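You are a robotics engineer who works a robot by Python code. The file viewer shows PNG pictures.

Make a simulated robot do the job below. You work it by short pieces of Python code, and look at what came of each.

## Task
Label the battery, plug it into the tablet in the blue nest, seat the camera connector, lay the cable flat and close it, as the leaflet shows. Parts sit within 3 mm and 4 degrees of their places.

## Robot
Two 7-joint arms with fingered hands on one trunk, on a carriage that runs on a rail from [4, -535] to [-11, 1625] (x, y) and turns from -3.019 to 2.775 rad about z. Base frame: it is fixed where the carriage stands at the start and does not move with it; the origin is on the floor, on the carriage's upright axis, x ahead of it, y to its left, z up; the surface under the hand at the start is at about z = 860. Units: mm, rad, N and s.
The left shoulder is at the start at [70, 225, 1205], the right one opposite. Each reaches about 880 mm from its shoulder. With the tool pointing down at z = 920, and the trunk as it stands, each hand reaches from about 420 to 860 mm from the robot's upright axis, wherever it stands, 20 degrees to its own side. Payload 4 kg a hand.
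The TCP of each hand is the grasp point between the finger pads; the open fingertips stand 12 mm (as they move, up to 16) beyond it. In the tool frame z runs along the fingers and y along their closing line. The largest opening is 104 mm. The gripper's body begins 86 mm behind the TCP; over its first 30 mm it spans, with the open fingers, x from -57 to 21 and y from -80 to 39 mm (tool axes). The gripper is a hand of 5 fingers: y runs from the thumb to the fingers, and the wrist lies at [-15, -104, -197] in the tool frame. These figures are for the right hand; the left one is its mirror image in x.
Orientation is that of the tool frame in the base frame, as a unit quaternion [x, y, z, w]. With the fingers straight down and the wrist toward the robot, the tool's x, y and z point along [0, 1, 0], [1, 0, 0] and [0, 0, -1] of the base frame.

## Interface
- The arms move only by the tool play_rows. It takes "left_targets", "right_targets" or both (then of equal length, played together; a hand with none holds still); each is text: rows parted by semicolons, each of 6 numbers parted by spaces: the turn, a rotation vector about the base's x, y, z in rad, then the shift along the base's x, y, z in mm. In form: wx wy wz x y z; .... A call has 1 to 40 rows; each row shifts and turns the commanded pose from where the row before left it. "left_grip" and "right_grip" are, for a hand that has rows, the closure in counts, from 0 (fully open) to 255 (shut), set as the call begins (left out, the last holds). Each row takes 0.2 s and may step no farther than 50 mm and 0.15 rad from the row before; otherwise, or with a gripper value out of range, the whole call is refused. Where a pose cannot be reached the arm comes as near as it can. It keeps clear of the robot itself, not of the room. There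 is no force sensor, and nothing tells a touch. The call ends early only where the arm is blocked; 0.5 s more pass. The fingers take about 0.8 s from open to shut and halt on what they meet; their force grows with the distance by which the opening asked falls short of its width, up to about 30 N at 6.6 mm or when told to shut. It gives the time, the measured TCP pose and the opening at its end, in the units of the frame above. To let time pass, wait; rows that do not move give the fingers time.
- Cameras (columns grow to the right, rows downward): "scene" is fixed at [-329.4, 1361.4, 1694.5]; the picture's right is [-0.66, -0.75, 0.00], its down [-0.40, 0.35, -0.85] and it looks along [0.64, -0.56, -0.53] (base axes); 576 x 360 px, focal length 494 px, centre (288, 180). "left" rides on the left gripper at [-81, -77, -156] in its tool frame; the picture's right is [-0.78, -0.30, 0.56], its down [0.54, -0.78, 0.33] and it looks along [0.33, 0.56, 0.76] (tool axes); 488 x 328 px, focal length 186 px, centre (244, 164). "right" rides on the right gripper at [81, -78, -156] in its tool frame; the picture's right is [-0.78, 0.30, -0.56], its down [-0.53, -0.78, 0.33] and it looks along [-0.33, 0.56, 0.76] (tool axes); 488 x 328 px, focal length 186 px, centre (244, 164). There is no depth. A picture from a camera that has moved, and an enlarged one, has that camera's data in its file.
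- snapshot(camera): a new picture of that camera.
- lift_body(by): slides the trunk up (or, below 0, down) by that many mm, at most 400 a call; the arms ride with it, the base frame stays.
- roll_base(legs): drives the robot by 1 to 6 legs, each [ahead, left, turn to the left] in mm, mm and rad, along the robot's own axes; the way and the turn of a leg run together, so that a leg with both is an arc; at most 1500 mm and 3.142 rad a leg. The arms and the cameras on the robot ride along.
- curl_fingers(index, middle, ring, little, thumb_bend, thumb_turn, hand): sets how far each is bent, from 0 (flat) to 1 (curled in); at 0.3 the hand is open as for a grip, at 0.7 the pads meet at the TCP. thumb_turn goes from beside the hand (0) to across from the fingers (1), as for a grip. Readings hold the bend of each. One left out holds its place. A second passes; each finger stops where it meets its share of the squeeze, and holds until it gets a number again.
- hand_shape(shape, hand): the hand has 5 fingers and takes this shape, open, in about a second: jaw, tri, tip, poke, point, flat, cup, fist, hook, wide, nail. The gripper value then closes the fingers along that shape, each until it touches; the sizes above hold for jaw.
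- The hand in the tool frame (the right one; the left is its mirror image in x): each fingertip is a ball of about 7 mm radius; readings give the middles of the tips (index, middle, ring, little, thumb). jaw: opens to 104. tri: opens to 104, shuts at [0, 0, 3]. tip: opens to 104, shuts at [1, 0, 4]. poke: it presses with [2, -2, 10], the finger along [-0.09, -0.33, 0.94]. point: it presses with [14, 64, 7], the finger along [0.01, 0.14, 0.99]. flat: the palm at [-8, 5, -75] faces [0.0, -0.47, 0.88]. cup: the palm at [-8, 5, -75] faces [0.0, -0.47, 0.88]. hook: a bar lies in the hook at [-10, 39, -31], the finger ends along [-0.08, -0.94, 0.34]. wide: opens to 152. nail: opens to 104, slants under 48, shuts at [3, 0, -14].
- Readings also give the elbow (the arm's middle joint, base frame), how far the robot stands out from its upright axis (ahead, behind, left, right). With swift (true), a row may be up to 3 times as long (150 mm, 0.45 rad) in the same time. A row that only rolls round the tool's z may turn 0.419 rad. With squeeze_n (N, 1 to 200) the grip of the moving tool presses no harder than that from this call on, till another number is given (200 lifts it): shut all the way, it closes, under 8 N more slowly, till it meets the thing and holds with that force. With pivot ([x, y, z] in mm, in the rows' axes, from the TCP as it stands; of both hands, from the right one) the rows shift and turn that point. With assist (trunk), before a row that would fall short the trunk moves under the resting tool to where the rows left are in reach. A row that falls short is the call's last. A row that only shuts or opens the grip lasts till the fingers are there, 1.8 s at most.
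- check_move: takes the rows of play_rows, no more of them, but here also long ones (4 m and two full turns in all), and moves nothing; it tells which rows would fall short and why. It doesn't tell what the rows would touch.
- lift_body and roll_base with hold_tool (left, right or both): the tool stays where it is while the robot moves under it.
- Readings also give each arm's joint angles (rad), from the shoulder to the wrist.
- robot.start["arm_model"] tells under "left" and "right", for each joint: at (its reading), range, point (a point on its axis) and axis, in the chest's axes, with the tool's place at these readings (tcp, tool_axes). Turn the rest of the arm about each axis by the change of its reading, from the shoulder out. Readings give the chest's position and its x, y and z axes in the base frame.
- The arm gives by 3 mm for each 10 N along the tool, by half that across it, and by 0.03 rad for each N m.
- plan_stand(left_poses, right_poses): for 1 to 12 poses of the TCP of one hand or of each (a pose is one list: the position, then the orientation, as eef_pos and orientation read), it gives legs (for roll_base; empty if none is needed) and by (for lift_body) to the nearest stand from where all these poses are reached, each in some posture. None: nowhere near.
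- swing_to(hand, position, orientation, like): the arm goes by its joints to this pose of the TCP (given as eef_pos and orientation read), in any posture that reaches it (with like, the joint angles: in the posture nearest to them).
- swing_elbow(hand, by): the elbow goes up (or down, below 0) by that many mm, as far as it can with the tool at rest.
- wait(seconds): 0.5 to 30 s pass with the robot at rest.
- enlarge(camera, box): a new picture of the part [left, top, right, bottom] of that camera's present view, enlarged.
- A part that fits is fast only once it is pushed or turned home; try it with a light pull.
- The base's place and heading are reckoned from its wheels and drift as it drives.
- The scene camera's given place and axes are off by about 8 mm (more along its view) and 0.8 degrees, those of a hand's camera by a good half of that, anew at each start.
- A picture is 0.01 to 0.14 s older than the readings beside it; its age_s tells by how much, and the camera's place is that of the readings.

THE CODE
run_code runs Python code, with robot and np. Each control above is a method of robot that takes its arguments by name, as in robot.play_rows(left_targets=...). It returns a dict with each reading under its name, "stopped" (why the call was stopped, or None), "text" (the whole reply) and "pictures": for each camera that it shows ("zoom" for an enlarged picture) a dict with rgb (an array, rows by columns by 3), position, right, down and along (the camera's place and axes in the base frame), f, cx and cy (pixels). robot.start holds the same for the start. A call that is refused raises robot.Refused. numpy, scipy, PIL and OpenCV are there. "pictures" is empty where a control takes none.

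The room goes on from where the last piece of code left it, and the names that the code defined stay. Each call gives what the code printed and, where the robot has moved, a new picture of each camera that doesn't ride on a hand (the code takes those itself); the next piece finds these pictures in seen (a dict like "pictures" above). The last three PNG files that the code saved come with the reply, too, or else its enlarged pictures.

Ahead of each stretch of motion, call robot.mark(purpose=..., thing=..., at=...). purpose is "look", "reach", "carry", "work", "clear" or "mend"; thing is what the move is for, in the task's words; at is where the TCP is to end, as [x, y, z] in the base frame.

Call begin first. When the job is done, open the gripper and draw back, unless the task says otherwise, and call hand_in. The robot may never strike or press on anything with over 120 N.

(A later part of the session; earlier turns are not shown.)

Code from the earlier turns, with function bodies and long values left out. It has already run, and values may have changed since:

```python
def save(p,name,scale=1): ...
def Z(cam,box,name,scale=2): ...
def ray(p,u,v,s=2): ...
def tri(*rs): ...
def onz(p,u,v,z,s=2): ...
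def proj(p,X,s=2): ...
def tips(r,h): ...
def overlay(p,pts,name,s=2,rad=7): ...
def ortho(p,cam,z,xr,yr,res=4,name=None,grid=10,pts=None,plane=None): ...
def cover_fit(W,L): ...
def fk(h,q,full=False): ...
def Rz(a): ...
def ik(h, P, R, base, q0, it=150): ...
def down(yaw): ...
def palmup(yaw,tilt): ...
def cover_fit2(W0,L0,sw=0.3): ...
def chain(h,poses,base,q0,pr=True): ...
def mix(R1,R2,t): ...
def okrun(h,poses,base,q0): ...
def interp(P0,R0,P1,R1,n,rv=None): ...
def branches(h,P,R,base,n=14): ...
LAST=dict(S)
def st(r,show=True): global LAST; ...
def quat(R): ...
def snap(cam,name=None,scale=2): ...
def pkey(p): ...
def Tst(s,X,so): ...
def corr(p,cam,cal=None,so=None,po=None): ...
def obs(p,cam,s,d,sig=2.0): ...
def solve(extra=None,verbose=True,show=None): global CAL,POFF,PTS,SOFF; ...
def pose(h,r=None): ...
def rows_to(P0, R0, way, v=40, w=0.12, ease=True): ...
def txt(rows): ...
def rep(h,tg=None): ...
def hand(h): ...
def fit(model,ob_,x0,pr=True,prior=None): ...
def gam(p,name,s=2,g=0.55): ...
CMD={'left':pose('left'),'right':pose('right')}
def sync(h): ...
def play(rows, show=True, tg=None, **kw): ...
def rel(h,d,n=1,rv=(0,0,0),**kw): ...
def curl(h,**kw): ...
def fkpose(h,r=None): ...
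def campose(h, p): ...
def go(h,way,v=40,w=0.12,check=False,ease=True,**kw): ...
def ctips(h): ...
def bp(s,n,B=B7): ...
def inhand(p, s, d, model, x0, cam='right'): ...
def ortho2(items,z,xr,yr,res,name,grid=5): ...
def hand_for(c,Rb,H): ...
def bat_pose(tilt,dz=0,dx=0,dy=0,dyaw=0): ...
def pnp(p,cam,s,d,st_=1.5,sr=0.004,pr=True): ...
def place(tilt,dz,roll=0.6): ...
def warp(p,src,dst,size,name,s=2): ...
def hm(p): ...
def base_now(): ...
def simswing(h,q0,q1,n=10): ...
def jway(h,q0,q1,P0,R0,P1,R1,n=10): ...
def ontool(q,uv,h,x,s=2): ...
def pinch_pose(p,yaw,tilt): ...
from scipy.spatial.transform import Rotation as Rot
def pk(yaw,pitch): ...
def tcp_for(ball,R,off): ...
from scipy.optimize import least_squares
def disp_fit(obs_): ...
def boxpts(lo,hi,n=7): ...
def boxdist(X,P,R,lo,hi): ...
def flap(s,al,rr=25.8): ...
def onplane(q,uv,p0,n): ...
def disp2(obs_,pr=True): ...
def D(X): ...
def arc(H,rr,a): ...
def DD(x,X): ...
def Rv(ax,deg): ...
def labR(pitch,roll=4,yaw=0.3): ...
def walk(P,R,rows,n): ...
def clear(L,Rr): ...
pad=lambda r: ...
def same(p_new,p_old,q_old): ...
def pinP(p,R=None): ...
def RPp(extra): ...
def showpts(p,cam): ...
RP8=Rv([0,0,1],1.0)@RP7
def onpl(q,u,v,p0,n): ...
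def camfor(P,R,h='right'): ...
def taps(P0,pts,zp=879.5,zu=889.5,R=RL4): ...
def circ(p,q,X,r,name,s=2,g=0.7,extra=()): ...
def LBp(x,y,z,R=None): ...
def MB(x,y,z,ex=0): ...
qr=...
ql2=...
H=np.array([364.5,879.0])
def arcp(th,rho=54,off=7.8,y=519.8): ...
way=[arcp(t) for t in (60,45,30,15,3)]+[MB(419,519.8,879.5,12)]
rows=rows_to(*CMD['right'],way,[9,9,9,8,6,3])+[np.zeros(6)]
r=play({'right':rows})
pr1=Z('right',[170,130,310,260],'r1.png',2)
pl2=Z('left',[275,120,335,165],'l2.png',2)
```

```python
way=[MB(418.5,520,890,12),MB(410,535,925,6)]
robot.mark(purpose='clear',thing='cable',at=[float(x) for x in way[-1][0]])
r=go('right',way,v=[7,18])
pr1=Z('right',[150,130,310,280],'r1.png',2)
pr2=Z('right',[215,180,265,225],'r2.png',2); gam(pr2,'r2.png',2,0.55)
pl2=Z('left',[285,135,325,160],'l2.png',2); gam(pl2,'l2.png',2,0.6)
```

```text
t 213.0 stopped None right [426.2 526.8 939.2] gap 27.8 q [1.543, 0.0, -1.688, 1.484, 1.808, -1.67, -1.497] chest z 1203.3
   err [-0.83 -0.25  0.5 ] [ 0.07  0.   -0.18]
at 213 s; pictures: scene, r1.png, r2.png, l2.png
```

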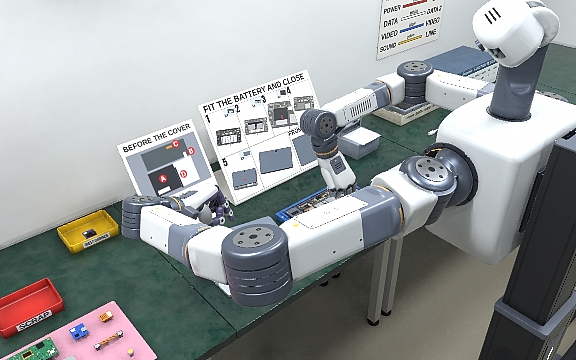

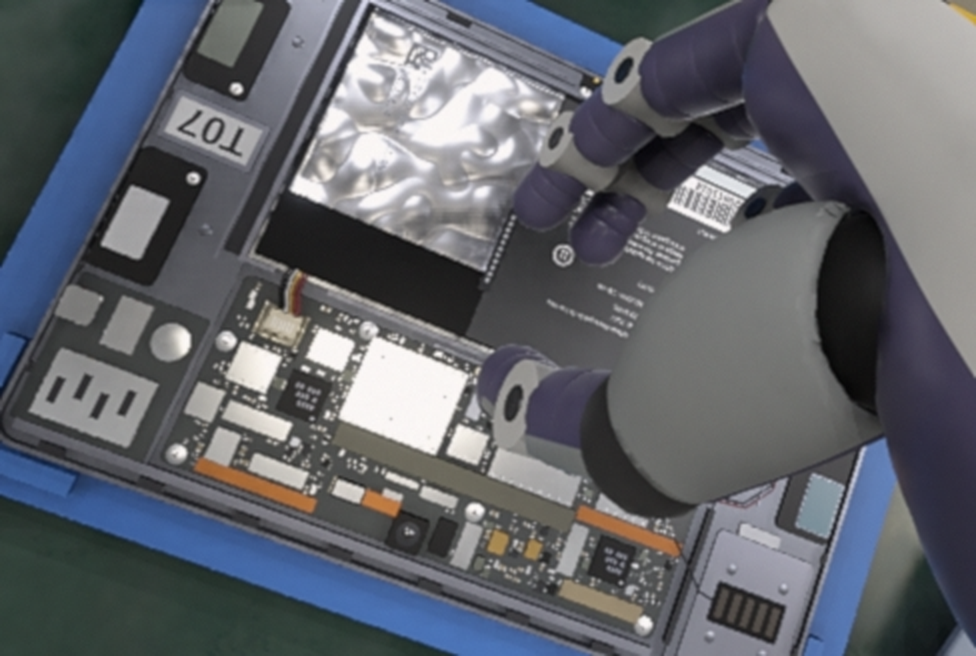

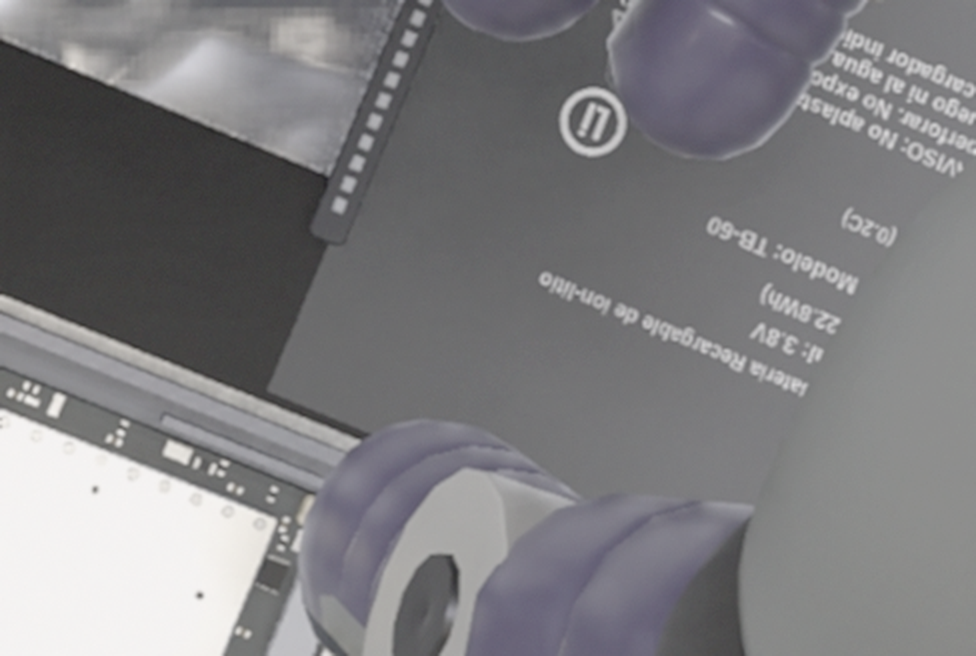

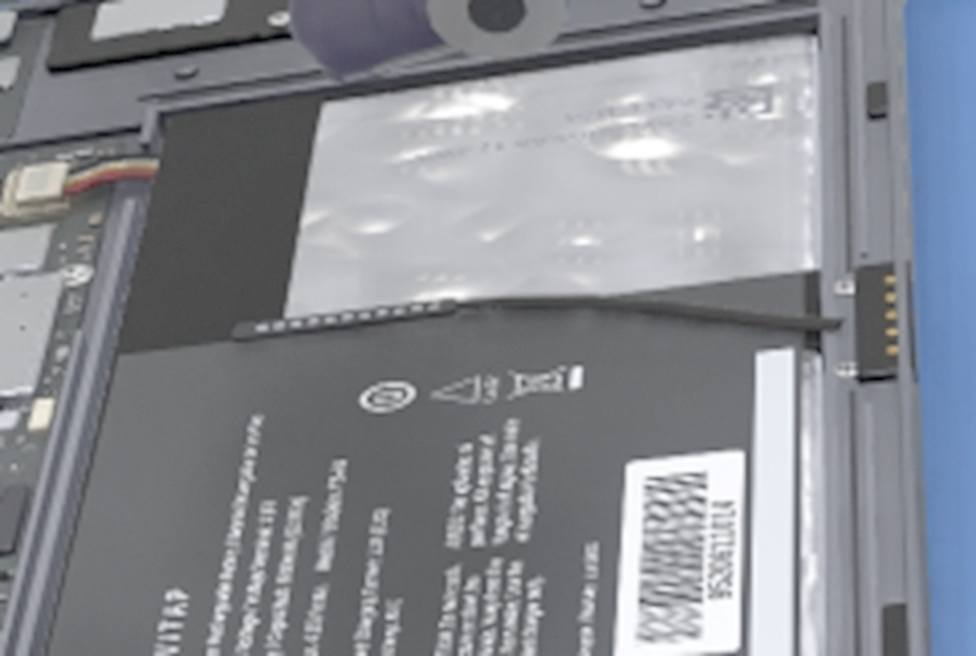

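```python
qr=pnp(pr1,'right',2,{'spk A':(236,89),'spk B':(192,179),'bs nr':(369,329),'bs fr':(176,453),'bs m':(475,511),'bs fl':(643,624),'ps r':(586,91)})
qr2=same(pr2,pr1,qr)
pl3=Z('left',[260,120,370,200],'l3.png',2); gam(pl3,'l3.png',2,0.7)
ql2=pnp(pl2,'left',2,{'ps r':(843,287),'ps l':(845,369),'bs nr':(78,274),'spk B':(280,19)})
print('tip',tri(ray(qr2,327,240),ray(ql2,234,333)),'first dot',tri(ray(qr2,340,205),ray(ql2,262,329)))
print('label fr',tri(ray(qr2,267,388),ray(ql2,117,354)),'Li',tri(ray(qr2,593,121),ray(ql2,388,397)))
pl4=Z('left',[280,160,325,185],'l4.png',2); gam(pl4,'l4.png',2,0.6)
```

```text
pnp [-0.8   0.26 -0.48] [ 0.09  0.03 -0.19] [-0. -1.  1. -1. -0.  0.  1. -0. -1.  0.  0.  1. -2.  0.]
pnp [ 0.39  3.96 -0.25] [-0.  -0.1 -0.1] [ 1. -1. -0.  2. -2.  1.  1. -1.]
tip (array([433.03, 520.23, 879.26]), [0.0, 0.0]) first dot (array([429.74, 520.07, 879.24]), [0.1, 0.1])
label fr (array([447.08, 520.59, 878.55]), [0.1, 0.1]) Li (array([413.75, 538.66, 878.3 ]), [0.1, 0.1])
at 213 s; pictures: l3.png, l4.png
```

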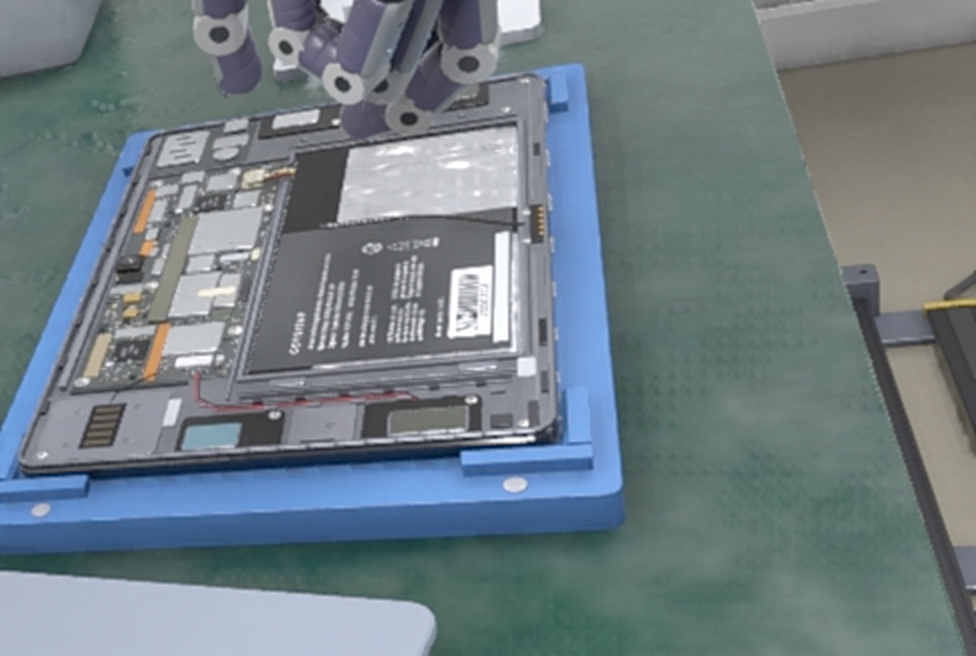

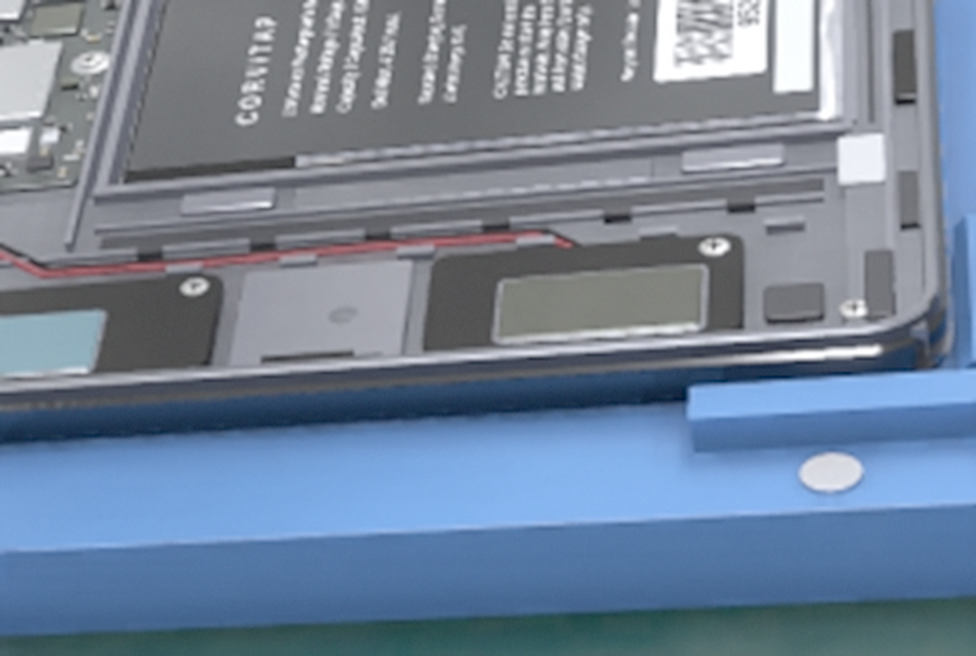

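```python
way=[MB(408,558,900,12),MB(408,562,888,12),MB(407.5,561.5,876.0,12)]
robot.mark(purpose='work',thing='label',at=[float(x) for x in way[-1][0]])
rows=rows_to(*CMD['right'],way,[16,7,3.5])+[np.zeros(6)]
r=play({'right':rows})
print(tips(r,'right'))
pr1=Z('right',[150,130,310,280],'r1.png',2)
pl2=Z('left',[265,125,345,180],'l2.png',2); gam(pl2,'l2.png',2,0.7)
```

```text
t 215.4 stopped None right [424.1 554.9 894.5] gap 27.3 q [1.4, -0.103, -1.676, 1.267, 1.772, -1.707, -1.607] chest z 1207.6
   err [-1.77  1.35  6.65] [-0.01  0.28  0.22]
[[405.33 546.05 886.95]
 [409.51 563.56 884.91]
 [418.29 594.05 941.77]
 [418.54 605.78 945.2 ]
 [445.15 553.69 897.24]]
at 215 s; pictures: scene, r1.png, l2.png
```

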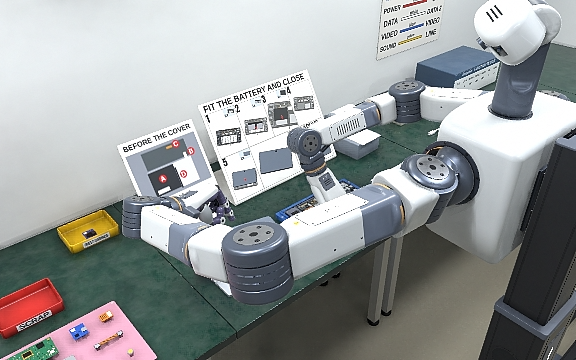

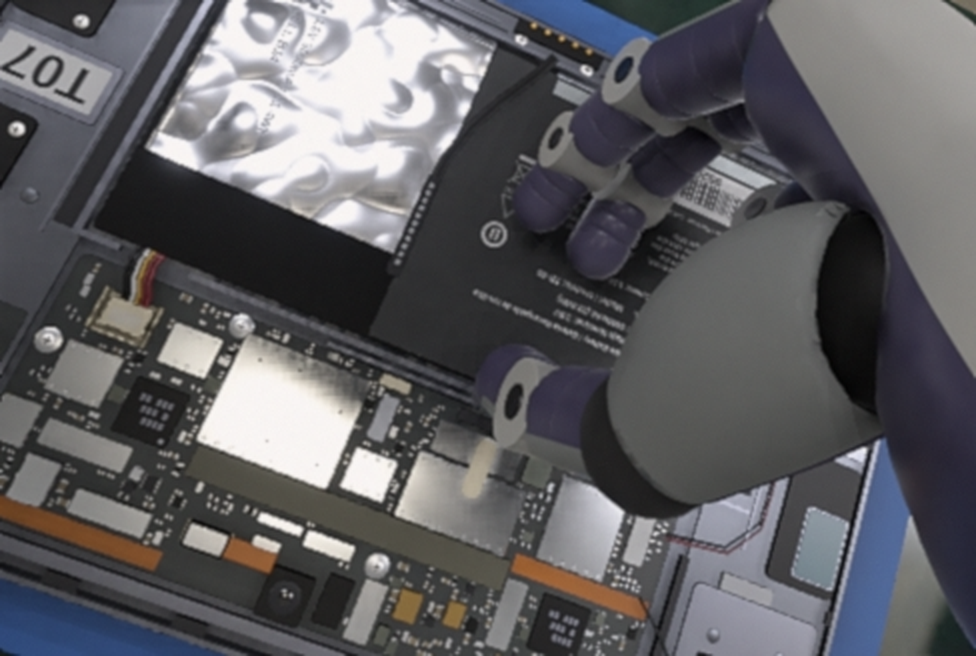

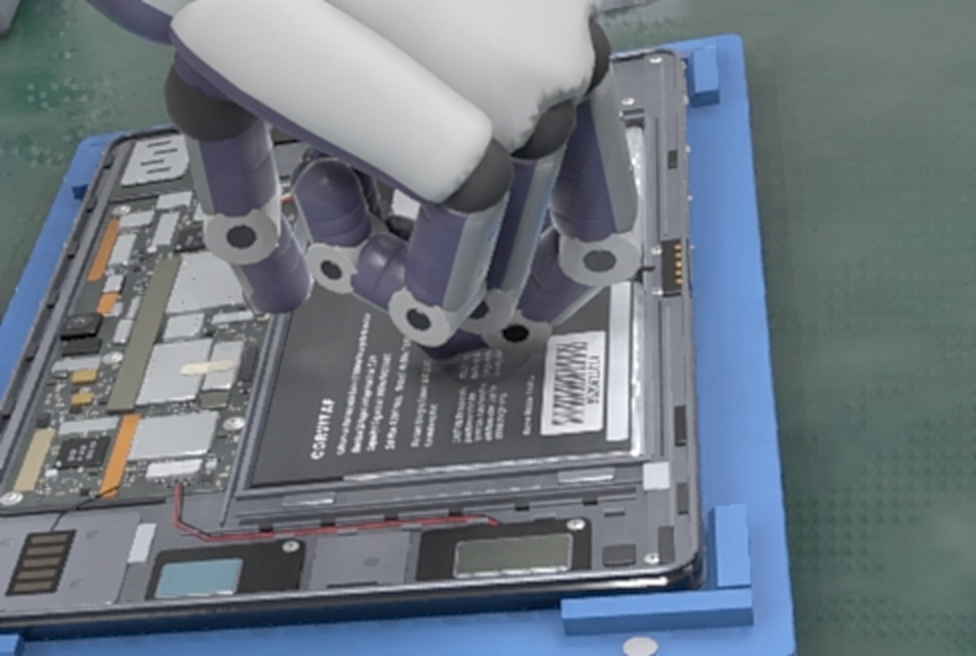

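```python
p=Z('scene',[228,125,340,195],'s1.png',2)
pl=robot.snapshot(camera='left')['pictures']['left']; gam(pl,'l_full.png',2,0.9)
pr3=Z('right',[110,225,250,300],'r3.png',2); gam(pr3,'r3.png',2,0.6)
```

```text
at 215 s; pictures: s1.png, l_full.png, r3.png
```

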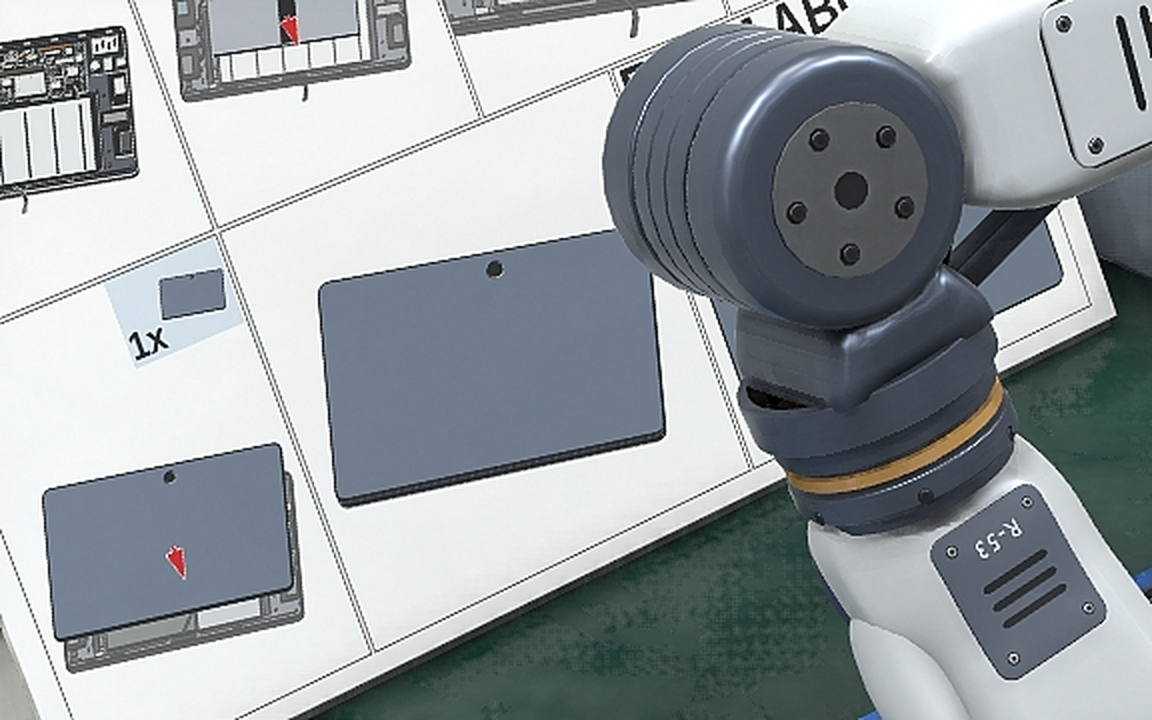

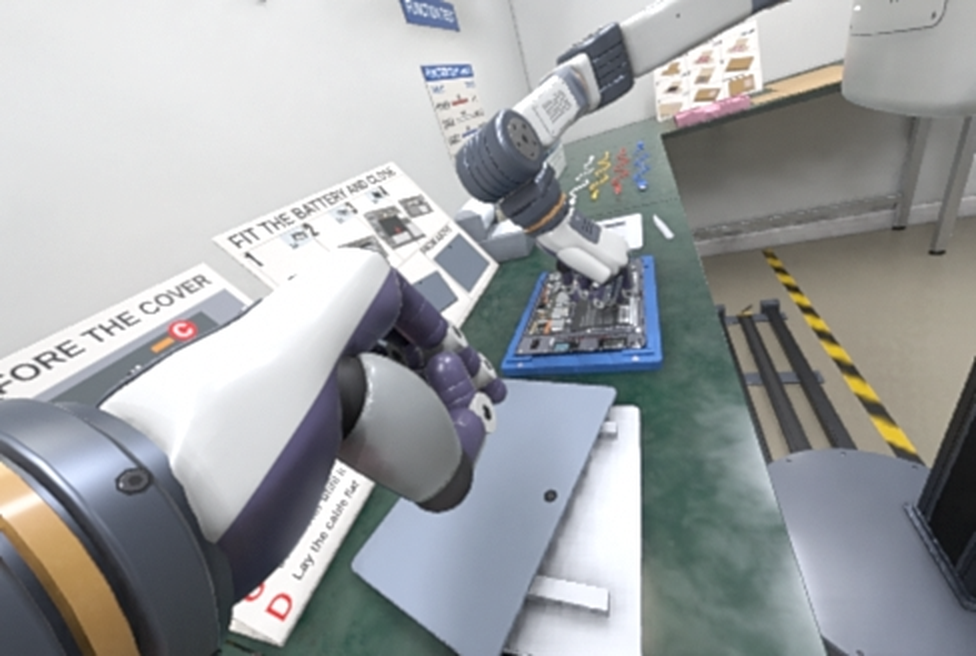

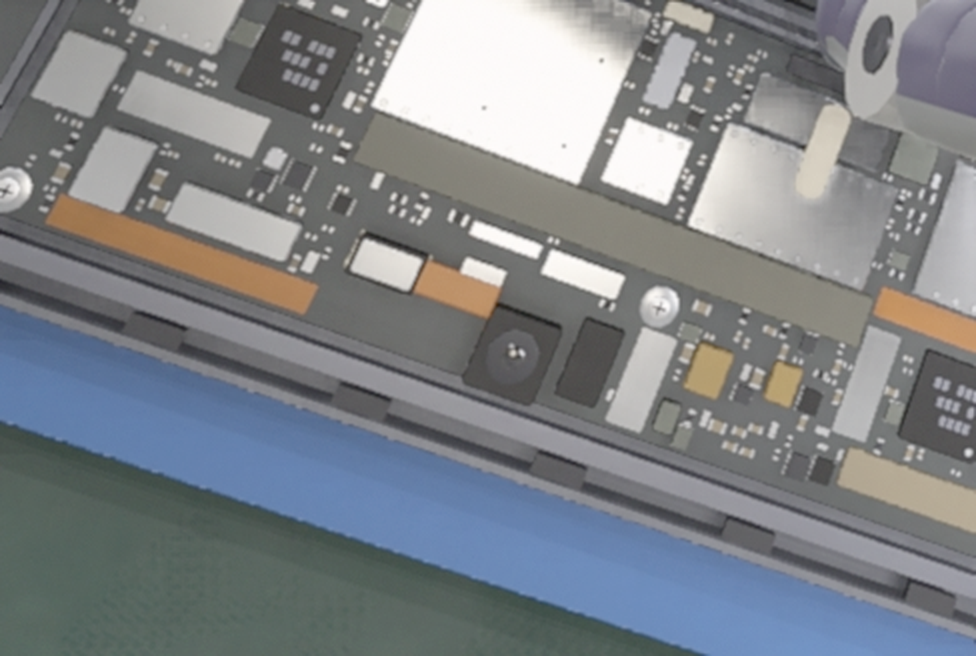

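```python
pl1=Z('left',[245,120,340,225],'l1.png',2)
pl5=Z('left',[165,215,335,328],'l3.png',2)
pl6=Z('left',[262,235,292,260],'l4.png',2)
showpts(pl1,'left')
```

```text
left {'bs fl': [314, 294], 'bs fr': [373, 142], 'bs m': [368, 220], 'bs nl': [431, 255], 'bs nr': [457, 161], 'nscrew fl': [283, 392], 'nscrew fr': [394, 99], 'nscrew nl': [642, 373], 'nscrew nr': [644, 59], 'screw fl': [284, 351], 'screw nl': [648, 327], 'screw nr': [654, 65], 'screw nr2': [638, 85], 'spk A': [565, 86], 'spk B': [510, 94], 'spk C': [461, 320], 'spk D': [609, 309]}
at 215 s; pictures: l1.png, l3.png, l4.png
```

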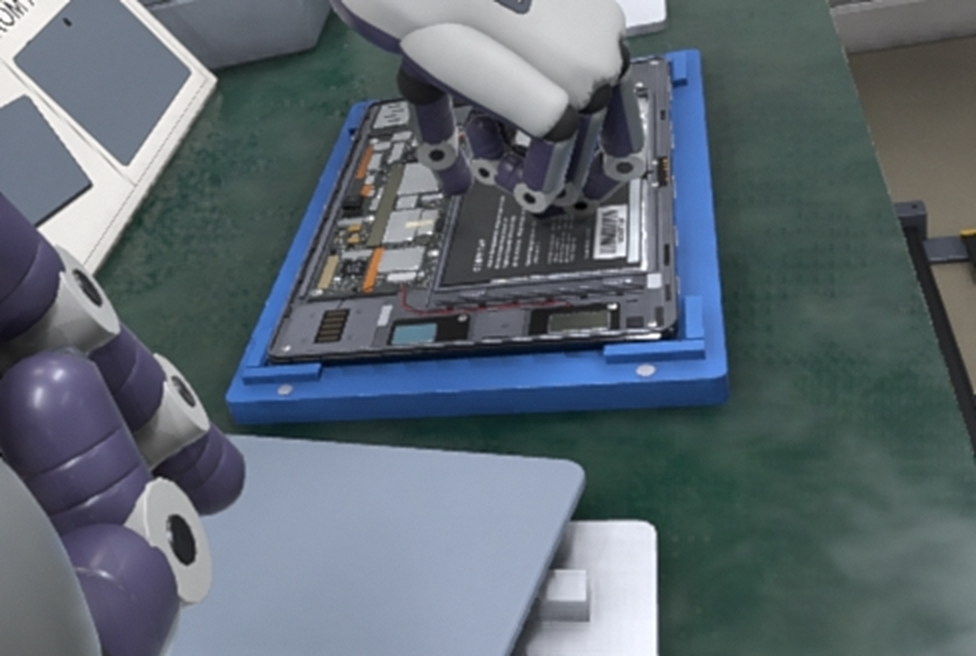

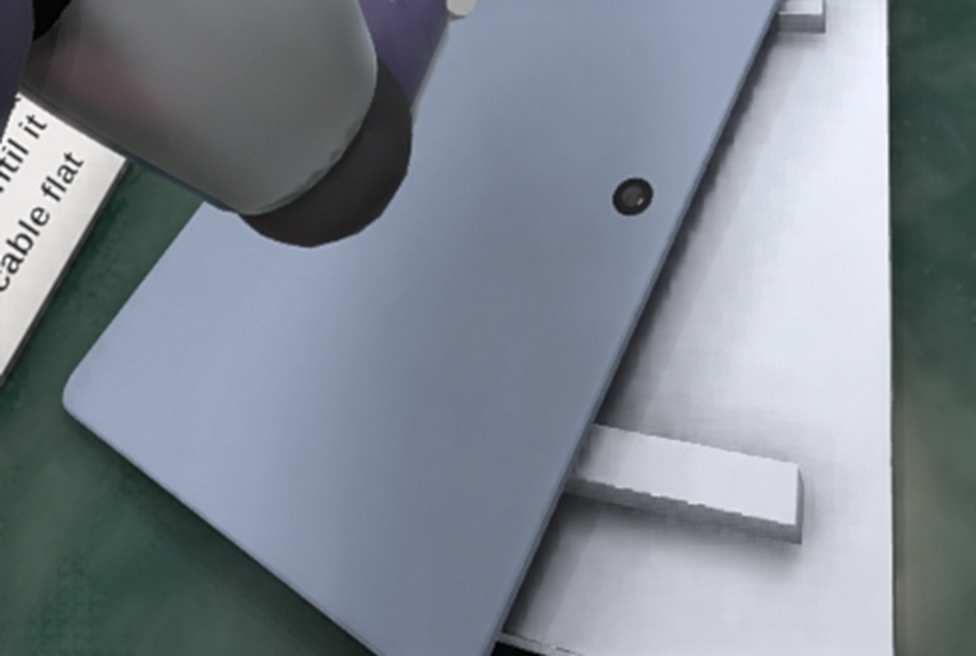

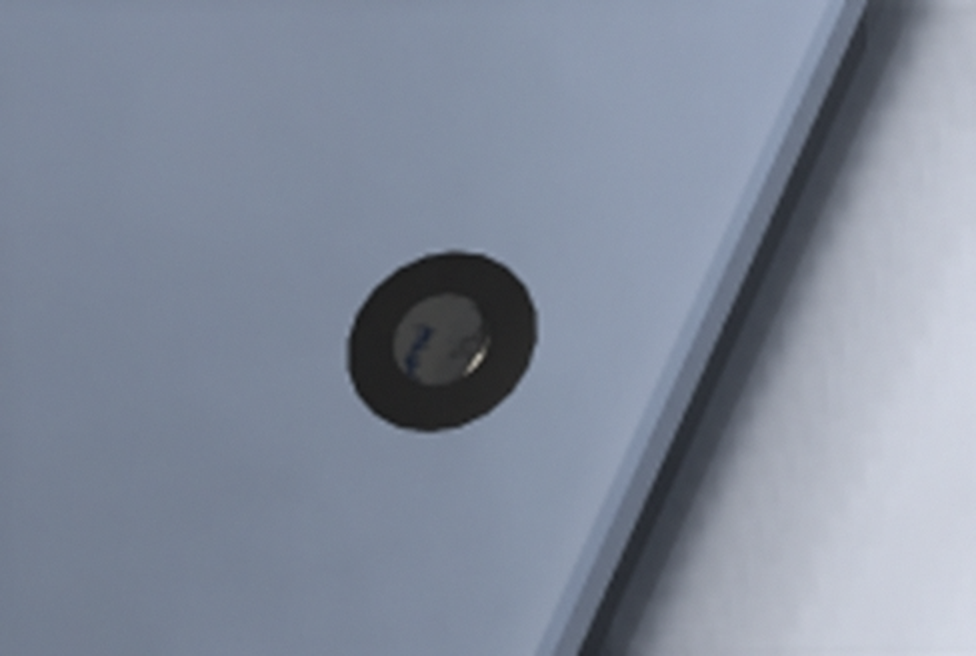

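```python
ql1=pnp(pl1,'left',2,{'nscrew nl':(646,370),'nscrew fl':(285,389),'screw fl':(286,347),'spk C':(464,317),'spk D':(613,305),'screw nl':(652,323),'bs fl':(316,291),'screw nr':(655,63)})
ql5=same(pl5,pl1,ql1); ql6=same(pl6,pl1,ql1)
def covR(x): return Rot.from_euler('ZYX',x[3:6],degrees=True).as_matrix()
def edge_res(q,uv,x,a,b):
    R=covR(x); A=x[:3]+R@np.array(a); Bp=x[:3]+R@np.array(b); o,d=ray(q,*uv)
    n=np.cross(Bp-A,d); n/=np.linalg.norm(n); return (o-A)@n
def fitcov(obs,x0,w0,L=238,W=157,pts=()):
    E={'near':((-W/2,-L/2,0),(-W/2,L/2,0)),'far':((W/2,-L/2,0),(W/2,L/2,0)),'left':((-W/2,L/2,0),(W/2,L/2,0)),'right':((-W/2,-L/2,0),(W/2,-L/2,0))}
    def f(x):
        r=[edge_res(q,uv,x,*E[e]) for q,e,uv in obs]
        for q,loc,uv in pts:
            o,d=ray(q,*uv); X=x[:3]+covR(x)@np.array(loc); r+=list(np.cross(X-o,d/np.linalg.norm(d)))
        return np.r_[r,(x-x0)*w0]
    so=least_squares(f,x0); return so.x,so.fun
obs=[(ql1,'right',(230,435)),(ql1,'right',(560,459)),(ql1,'near',(579,487)),(ql6,'near',(845,0)),(ql6,'near',(553,655)),(ql5,'near',(487,650)),(ql5,'left',(75,417)),(ql5,'left',(372,650)),(ql5,'far',(70,379)),(ql5,'far',(203,203))]
x0=np.array([487,827,876.5,-15.5,5.8,-3.1])
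x,res=fitcov(obs,x0,np.array([.1,.1,.3,.2,.5,.5])); print(x,res.round(1))
R=covR(x)
for n,l in dict(nl=(-78.5,119,0),nr=(-78.5,-119,0),fl=(78.5,119,0),fr=(78.5,-119,0),nm=(-78.5,0,0)).items(): print(n,x[:3]+R@np.array(l))
lens=onpl(ql6,442,341,x[:3],R[:,2]); print('lens',lens,R.T@(lens-x[:3]))
print('plate',onz(ql1,655,523,865.5),onz(ql5,890,650,865.5),'bar',onz(ql5,797,464,874.5),onz(ql5,795,527,874.5),onz(ql1,586,570,874.5),onz(ql1,586,601,874.5))
```

```text
pnp [ 1.45  0.23 -1.05] [ 0.03  0.01 -0.02] [-0. -1.  1. -0.  0.  1. -0. -0. -1.  1. -1.  1.  0.  0.  1. -1.]
[487.39 827.64 878.16 -14.79   6.    -1.57] [ 0.5 -0.4  0.1  0.1  0.   0.1 -0.2  0.2 -0.  -0.4  0.   0.1  0.5  0.1  0.1  0.8]
nl [441.94 962.67 883.12]
nr [381.87 732.46 889.61]
fl [592.91 922.81 866.7 ]
fr [532.84 692.61 873.2 ]
nm [411.91 847.57 886.36]
lens [427.34 849.08 884.69] [-63.86   5.4   -0.  ]
plate [365.54 733.92 865.5 ] [364.29 928.2  865.5 ] bar [382.45 902.07 874.5 ] [382.09 914.17 874.5 ] [383.53 762.21 874.5 ] [382.99 774.   874.5 ]
at 215 s; pictures: none, as the robot has not moved
```

```python
q0=np.array(LAST['right_joint angles']); print(q0,LAST['chest position'])
for by in (620,680,740,800):
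  for cz in (1205,1150):
    for tilt in (35,50):
        poses=[('up',*MB(400,by+60,990,0)),('pre',*pinch_pose((385,850,900),-15,tilt)),('pick',*pinch_pose((423,842,884),-15,tilt)),('lift',*pinch_pose((440,835,990),-15,tilt))]
        for k,yw in enumerate((-45,-75,-105,-135,-160,-180)):
            a=(k+1)/6; poses.append((f'y{yw}',*pinch_pose((440+a*65,835-a*300,1000),yw,tilt)))
        poses+=[('place',*pinch_pose((504,535,897),-180,tilt)),('out',*pinch_pose((540,535,897),-180,tilt))]
        q,out=chain('right',poses,(by,0,cz),q0,pr=False)
        print(by,cz,tilt,' '.join(f'{n}:{e:.0f}/{m:.2f}' for n,e,m in out))
```

```text
[ 1.4  -0.1  -1.68  1.27  1.77 -1.71 -1.61] [-5.2, 479.5, 1207.6]
620 1205 35 up:0/0.39 pre:102/0.02 pick:71/0.02 lift:50/0.02 y-45:30/0.02 y-75:0/0.05 y-105:0/0.19 y-135:0/0.27 y-160:0/0.30 y-180:0/0.32 place:0/0.41 out:0/0.38
620 1205 50 up:0/0.39 pre:50/0.02 pick:29/0.02 lift:7/0.02 y-45:0/0.11 y-75:0/0.23 y-105:0/0.38 y-135:0/0.47 y-160:0/0.47 y-180:0/0.47 place:0/0.55 out:0/0.54
620 1150 35 up:0/0.35 pre:105/0.02 pick:72/0.02 lift:47/0.02 y-45:29/0.02 y-75:0/0.05 y-105:0/0.18 y-135:0/0.22 y-160:0/0.24 y-180:0/0.27 place:0/0.37 out:0/0.33
620 1150 50 up:0/0.35 pre:50/0.02 pick:26/0.02 lift:7/0.02 y-45:0/0.11 y-75:0/0.23 y-105:0/0.37 y-135:0/0.42 y-160:0/0.42 y-180:0/0.42 place:0/0.51 out:0/0.49
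680 1205 35 up:0/0.39 pre:0/0.05 pick:0/0.11 lift:0/0.13 y-45:0/0.16 y-75:0/0.24 y-105:0/0.32 y-135:0/0.30 y-160:0/0.31 y-180:0/0.32 place:0/0.41 out:0/0.38
680 1205 50 up:0/0.39 pre:0/0.14 pick:0/0.17 lift:0/0.20 y-45:0/0.29 y-75:0/0.41 y-105:0/0.48 y-135:0/0.47 y-160:0/0.47 y-180:0/0.46 place:0/0.54 out:0/0.53
680 1150 35 up:0/0.35 pre:0/0.05 pick:0/0.10 lift:0/0.14 y-45:0/0.17 y-75:0/0.24 y-105:0/0.27 y-135:0/0.25 y-160:0/0.25 y-180:0/0.26 place:0/0.36 out:0/0.33
680 1150 50 up:0/0.35 pre:0/0.14 pick:0/0.17 lift:0/0.20 y-45:0/0.29 y-75:0/0.41 y-105:0/0.44 y-135:0/0.43 y-160:0/0.41 y-180:0/0.40 place:0/0.50 out:0/0.49
740 1205 35 up:0/0.39 pre:0/0.20 pick:0/0.27 lift:0/0.30 y-45:0/0.33 y-75:0/0.39 y-105:0/0.35 y-135:0/0.32 y-160:0/0.30 y-180:0/0.30 place:0/0.40 out:0/0.37
740 1205 50 up:0/0.39 pre:0/0.30 pick:0/0.35 lift:0/0.37 y-45:0/0.47 y-75:0/0.51 y-105:0/0.49 y-135:0/0.47 y-160:0/0.45 y-180:0/0.44 place:0/0.54 out:0/0.53
740 1150 35 up:0/0.35 pre:0/0.20 pick:0/0.26 lift:0/0.31 y-45:0/0.34 y-75:0/0.37 y-105:0/0.31 y-135:0/0.26 y-160:0/0.24 y-180:0/0.24 place:0/0.35 out:0/0.32
740 1150 50 up:0/0.35 pre:0/0.30 pick:0/0.35 lift:0/0.38 y-45:0/0.47 y-75:0/0.47 y-105:0/0.45 y-135:0/0.42 y-160:0/0.40 y-180:0/0.38 place:0/0.49 out:0/0.48
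800 1205 35 up:0/0.39 pre:0/0.36 pick:0/0.43 lift:0/0.46 y-45:0/0.48 y-75:0/0.42 y-105:0/0.36 y-135:0/0.32 y-160:0/0.29 y-180:0/0.28 place:0/0.39 out:0/0.36
800 1205 50 up:0/0.39 pre:0/0.47 pick:0/0.52 lift:0/0.55 y-45:0/0.54 y-75:0/0.52 y-105:0/0.49 y-135:0/0.46 y-160:0/0.44 y-180:0/0.42 place:0/0.53 out:0/0.53
800 1150 35 up:0/0.35 pre:0/0.35 pick:0/0.42 lift:0/0.48 y-45:0/0.46 y-75:0/0.39 y-105:0/0.32 y-135:0/0.26 y-160:0/0.23 y-180:0/0.21 place:0/0.33 out:0/0.30
800 1150 50 up:0/0.35 pre:0/0.47 pick:0/0.52 lift:0/0.53 y-45:0/0.50 y-75:0/0.47 y-105:0/0.44 y-135:0/0.41 y-160:0/0.38 y-180:0/0.35 place:0/0.47 out:0/0.47
at 215 s; pictures: none, as the robot has not moved
```

```python
RC=palmup(-15,55)
way=[MB(407.5,562,892,12),(np.array([415,572,935.]),mix(Rv([0,1,0],12)@RP8,RC,0.35)),(np.array([380,628,970.]),RC)]
go('right',way,v=30,check=True)
robot.mark(purpose='reach',thing='cover',at=[380,850,970])
r=go('right',way,v=[9,22,30])
print(tips(r,'right'))
pr1=Z('right',[60,130,280,320],'r1.png',2)
pl1=Z('left',[255,125,335,195],'l1.png',2)
showpts(pr1,'right'); showpts(pl1,'left')
```

```text
6 every row is in reach
right fingertips at the last pose, as now bent (base frame): [[363.0, 623.0, 957.0], [369.0, 640.0, 960.0], [361.0, 659.0, 1021.0], [361.0, 670.0, 1027.0], [398.0, 623.0, 981.0]]
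t 217.4 stopped None right [379.4 629.1 971.6] gap 28.6 q [1.574, -0.171, -1.6, 1.597, 1.6, -1.525, -1.114] chest z 1203.1
   err [-0.6  1.1  1.6] [ 0.02 -0.14  0.01]
[[ 363.17  624.46  956.02]
 [ 367.75  641.55  956.04]
 [ 360.26  660.68 1020.98]
 [ 360.24  671.55 1026.58]
 [ 398.85  623.36  981.71]]
right {'bs fl': [533, 407], 'bs fr': [134, 342], 'bs m': [392, 353], 'bs nl': [514, 291], 'bs nr': [280, 239], 'nscrew fl': [669, 422], 'nscrew nl': [769, 152], 'screw fl': [626, 429], 'screw nl': [735, 137], 'spk A': [104, 60], 'spk B': [84, 140], 'spk C': [657, 278], 'spk D': [700, 159]}
left {'bs fl': [209, 385], 'bs fr': [297, 158], 'bs m': [290, 274], 'bs nl': [386, 326], 'bs nr': [423, 185], 'nscrew fl': [164, 531], 'nscrew fr': [328, 94], 'nscrew nl': [705, 501], 'nscrew nr': [705, 33], 'screw fl': [165, 469], 'screw nl': [713, 432], 'screw nr': [719, 41], 'screw nr2': [697, 71], 'spk A': [585, 73], 'spk B': [502, 86], 'spk C': [431, 422], 'spk D': [655, 405]}
at 217 s; pictures: scene, r1.png, l1.png
```

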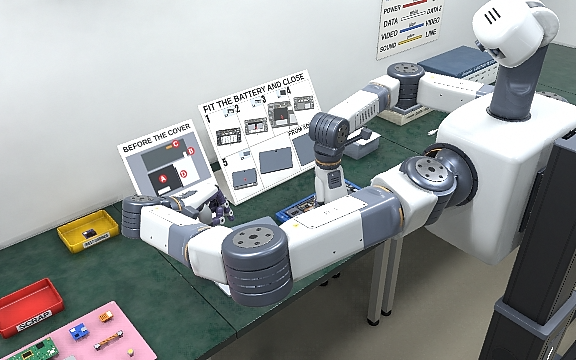

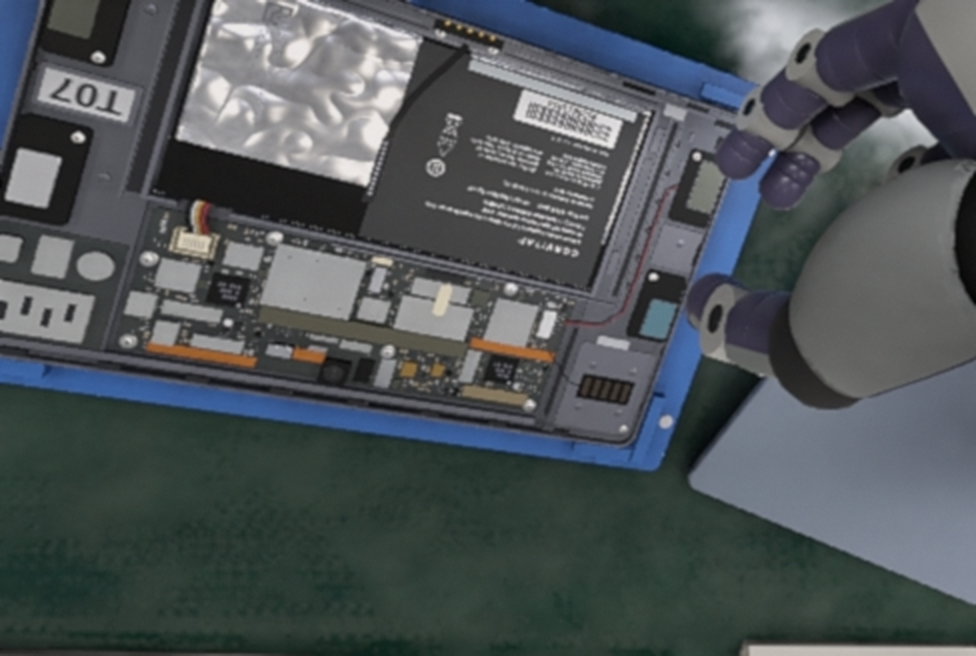

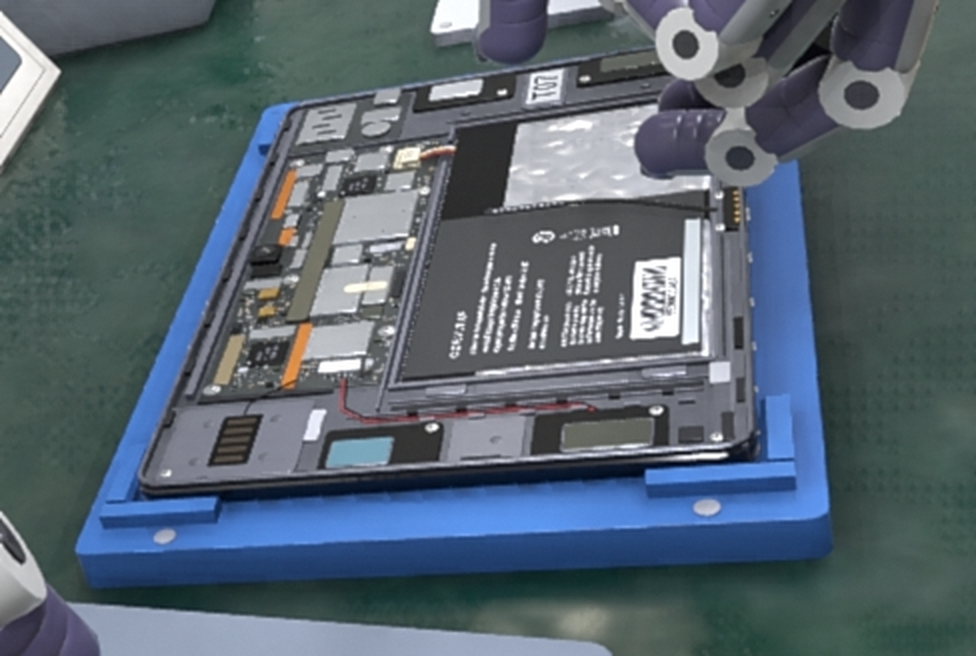

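```python
qr=pnp(pr1,'right',2,{'spk A':(99,57),'spk B':(78,137),'bs nr':(274,238),'bs fr':(128,341),'bs m':(388,352),'bs fl':(529,404),'bs nl':(511,288),'spk C':(653,276),'spk D':(697,156),'screw fl':(623,428),'nscrew fl':(666,421),'ps r':(440,34),'ps l':(493,52)})
ql1=pnp(pl1,'left',2,{'nscrew nl':(708,507),'nscrew fl':(164,536),'screw fl':(166,473),'spk C':(432,427),'spk D':(657,410),'screw nl':(717,437),'bs fl':(211,389),'bs nl':(387,330),'spk B':(503,92),'spk A':(585,77),'ps l':(719,227),'ps r':(718,196)})
pa=Z('right',[205,228,255,268],'r2.png',2); gam(pa,'r2.png',2,0.55); qa=same(pa,pr1,qr)
pb=Z('left',[251,168,276,188],'l2.png',2); gam(pb,'l2.png',2,0.6); qb=same(pb,pl1,ql1)
pc=Z('left',[308,162,335,184],'l3.png',2); gam(pc,'l3.png',2,0.6); qc=same(pc,pl1,ql1)
```

```text
pnp [0.34 0.87 0.12] [0.16 0.02 0.03] [-1.  0.  0.  0.  1. -0.  0. -0.  0. -1.  1.  1. -0.  1.  0.  1. -0.  1. -1. -0. -0. -0. -0. -1.  0. -1.]
pnp [1.38 0.15 0.33] [-0.14  0.07 -0.12] [-1. -1.  1. -1. -0.  1.  1.  0. -1.  0. -2.  0. -1.  1. -0.  1. -0. -1.  0.  1.  2. -0.  3. -2.]
at 217 s; pictures: r2.png, l2.png, l3.png
```

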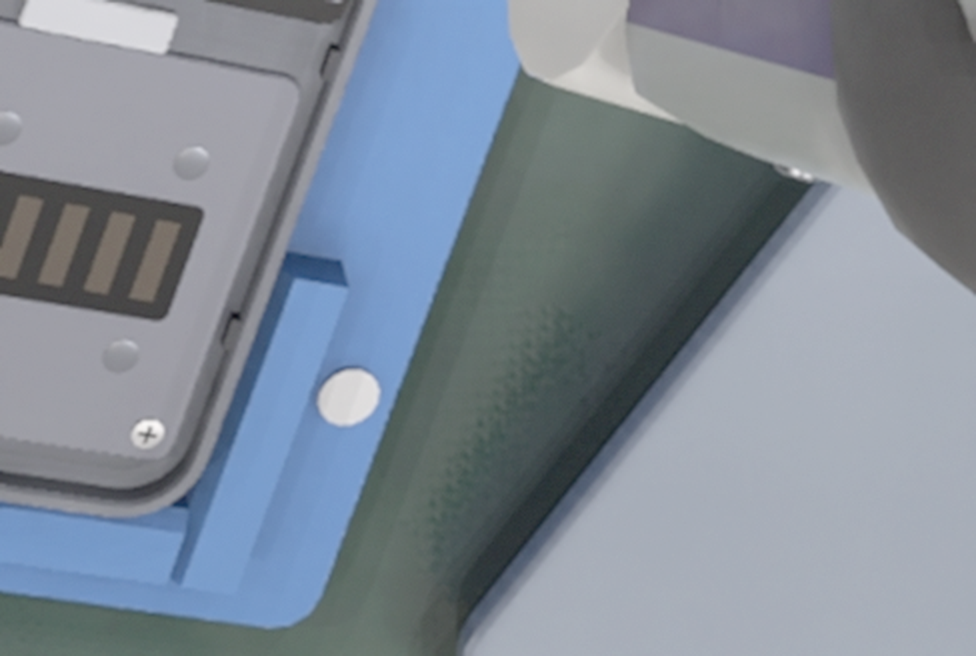

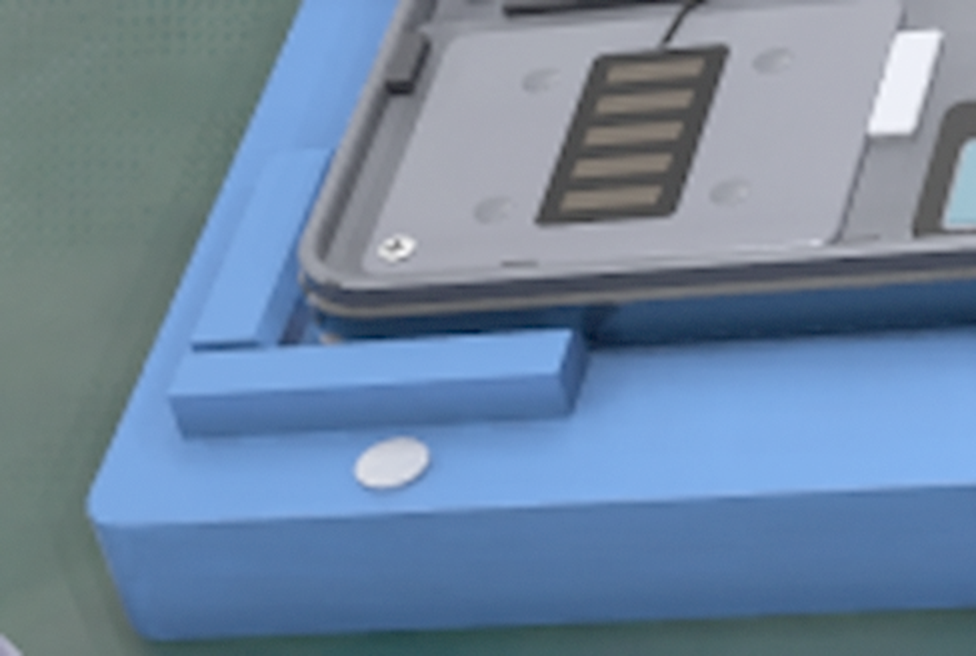

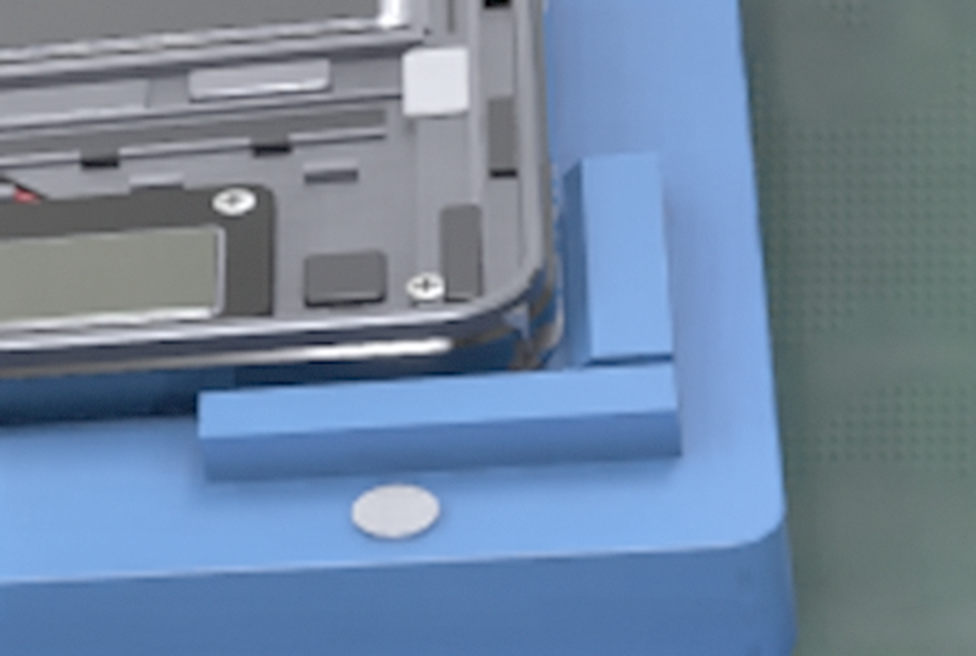

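```python
print('screw fl',tri(ray(qa,148,434),ray(qb,396,247)),'nscrew fl',tri(ray(qa,349,397),ray(qb,392,462)))
print('guide in',tri(ray(qa,294,279),ray(qb,574,328)),'guide out',tri(ray(qa,347,286),ray(qb,560,373)))
print('guide far out',tri(ray(qa,236,593),ray(qb,170,398)),'g2',tri(ray(qa,170,582),ray(qb,192,345)))
for z in (879.5,880.5):
    print(z,'left edge R',onz(qa,375,0,z),onz(qa,216,440,z),'L',onz(qb,900,254,z),onz(qb,400,291,z),onz(qc,0,337,z),onz(qc,440,320,z))
    print(z,'far edge R',onz(qa,0,506,z),onz(qa,110,517,z),'L',onz(qb,398,0,z),onz(qb,305,230,z))
    print(z,'near edge L',onz(qc,538,0,z),onz(qc,544,230,z))
pd=Z('right',[30,190,100,250],'r2.png',2); gam(pd,'r2.png',2,0.55); qd=same(pd,pr1,qr)
pe=Z('right',[60,80,130,130],'r3.png',2); gam(pe,'r3.png',2,0.55); qe=same(pe,pr1,qr)
pf=Z('right',[150,110,250,175],'r4.png',2); gam(pf,'r4.png',2,0.55); qf=same(pf,pr1,qr)
```

```text
screw fl (array([507.25, 646.98, 878.66]), [0.2, 0.2]) nscrew fl (array([504.06, 667.19, 872.57]), [0.2, 0.2])
guide in (array([490.7 , 656.06, 876.31]), [0.3, 0.3]) guide out (array([490.62, 661.49, 876.07]), [0.3, 0.3])
guide far out (array([523.56, 661.97, 876.15]), [0.4, 0.4]) g2 (array([523.52, 655.2 , 876.18]), [0.3, 0.3])
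879.5 left edge R [460.51 652.65 879.5 ] [506.49 653.33 879.5 ] L [463.82 653.48 879.5 ] [504.54 654.31 879.5 ] [395.95 651.09 879.5 ] [364.17 652.44 879.5 ]
879.5 far edge R [516.43 635.61 879.5 ] [515.86 646.11 879.5 ] L [515.54 612.36 879.5 ] [515.16 645.17 879.5 ]
879.5 near edge L [356.75 610.   879.5 ] [356.8  641.77 879.5 ]
880.5 left edge R [460.03 652.29 880.5 ] [505.83 652.97 880.5 ] L [463.34 654.84 880.5 ] [503.91 655.67 880.5 ] [395.73 652.46 880.5 ] [364.07 653.81 880.5 ]
880.5 far edge R [515.73 635.32 880.5 ] [515.17 645.78 880.5 ] L [514.87 613.88 880.5 ] [514.49 646.56 880.5 ]
880.5 near edge L [356.68 611.52 880.5 ] [356.72 643.17 880.5 ]
at 217 s; pictures: r2.png, r3.png, r4.png
```

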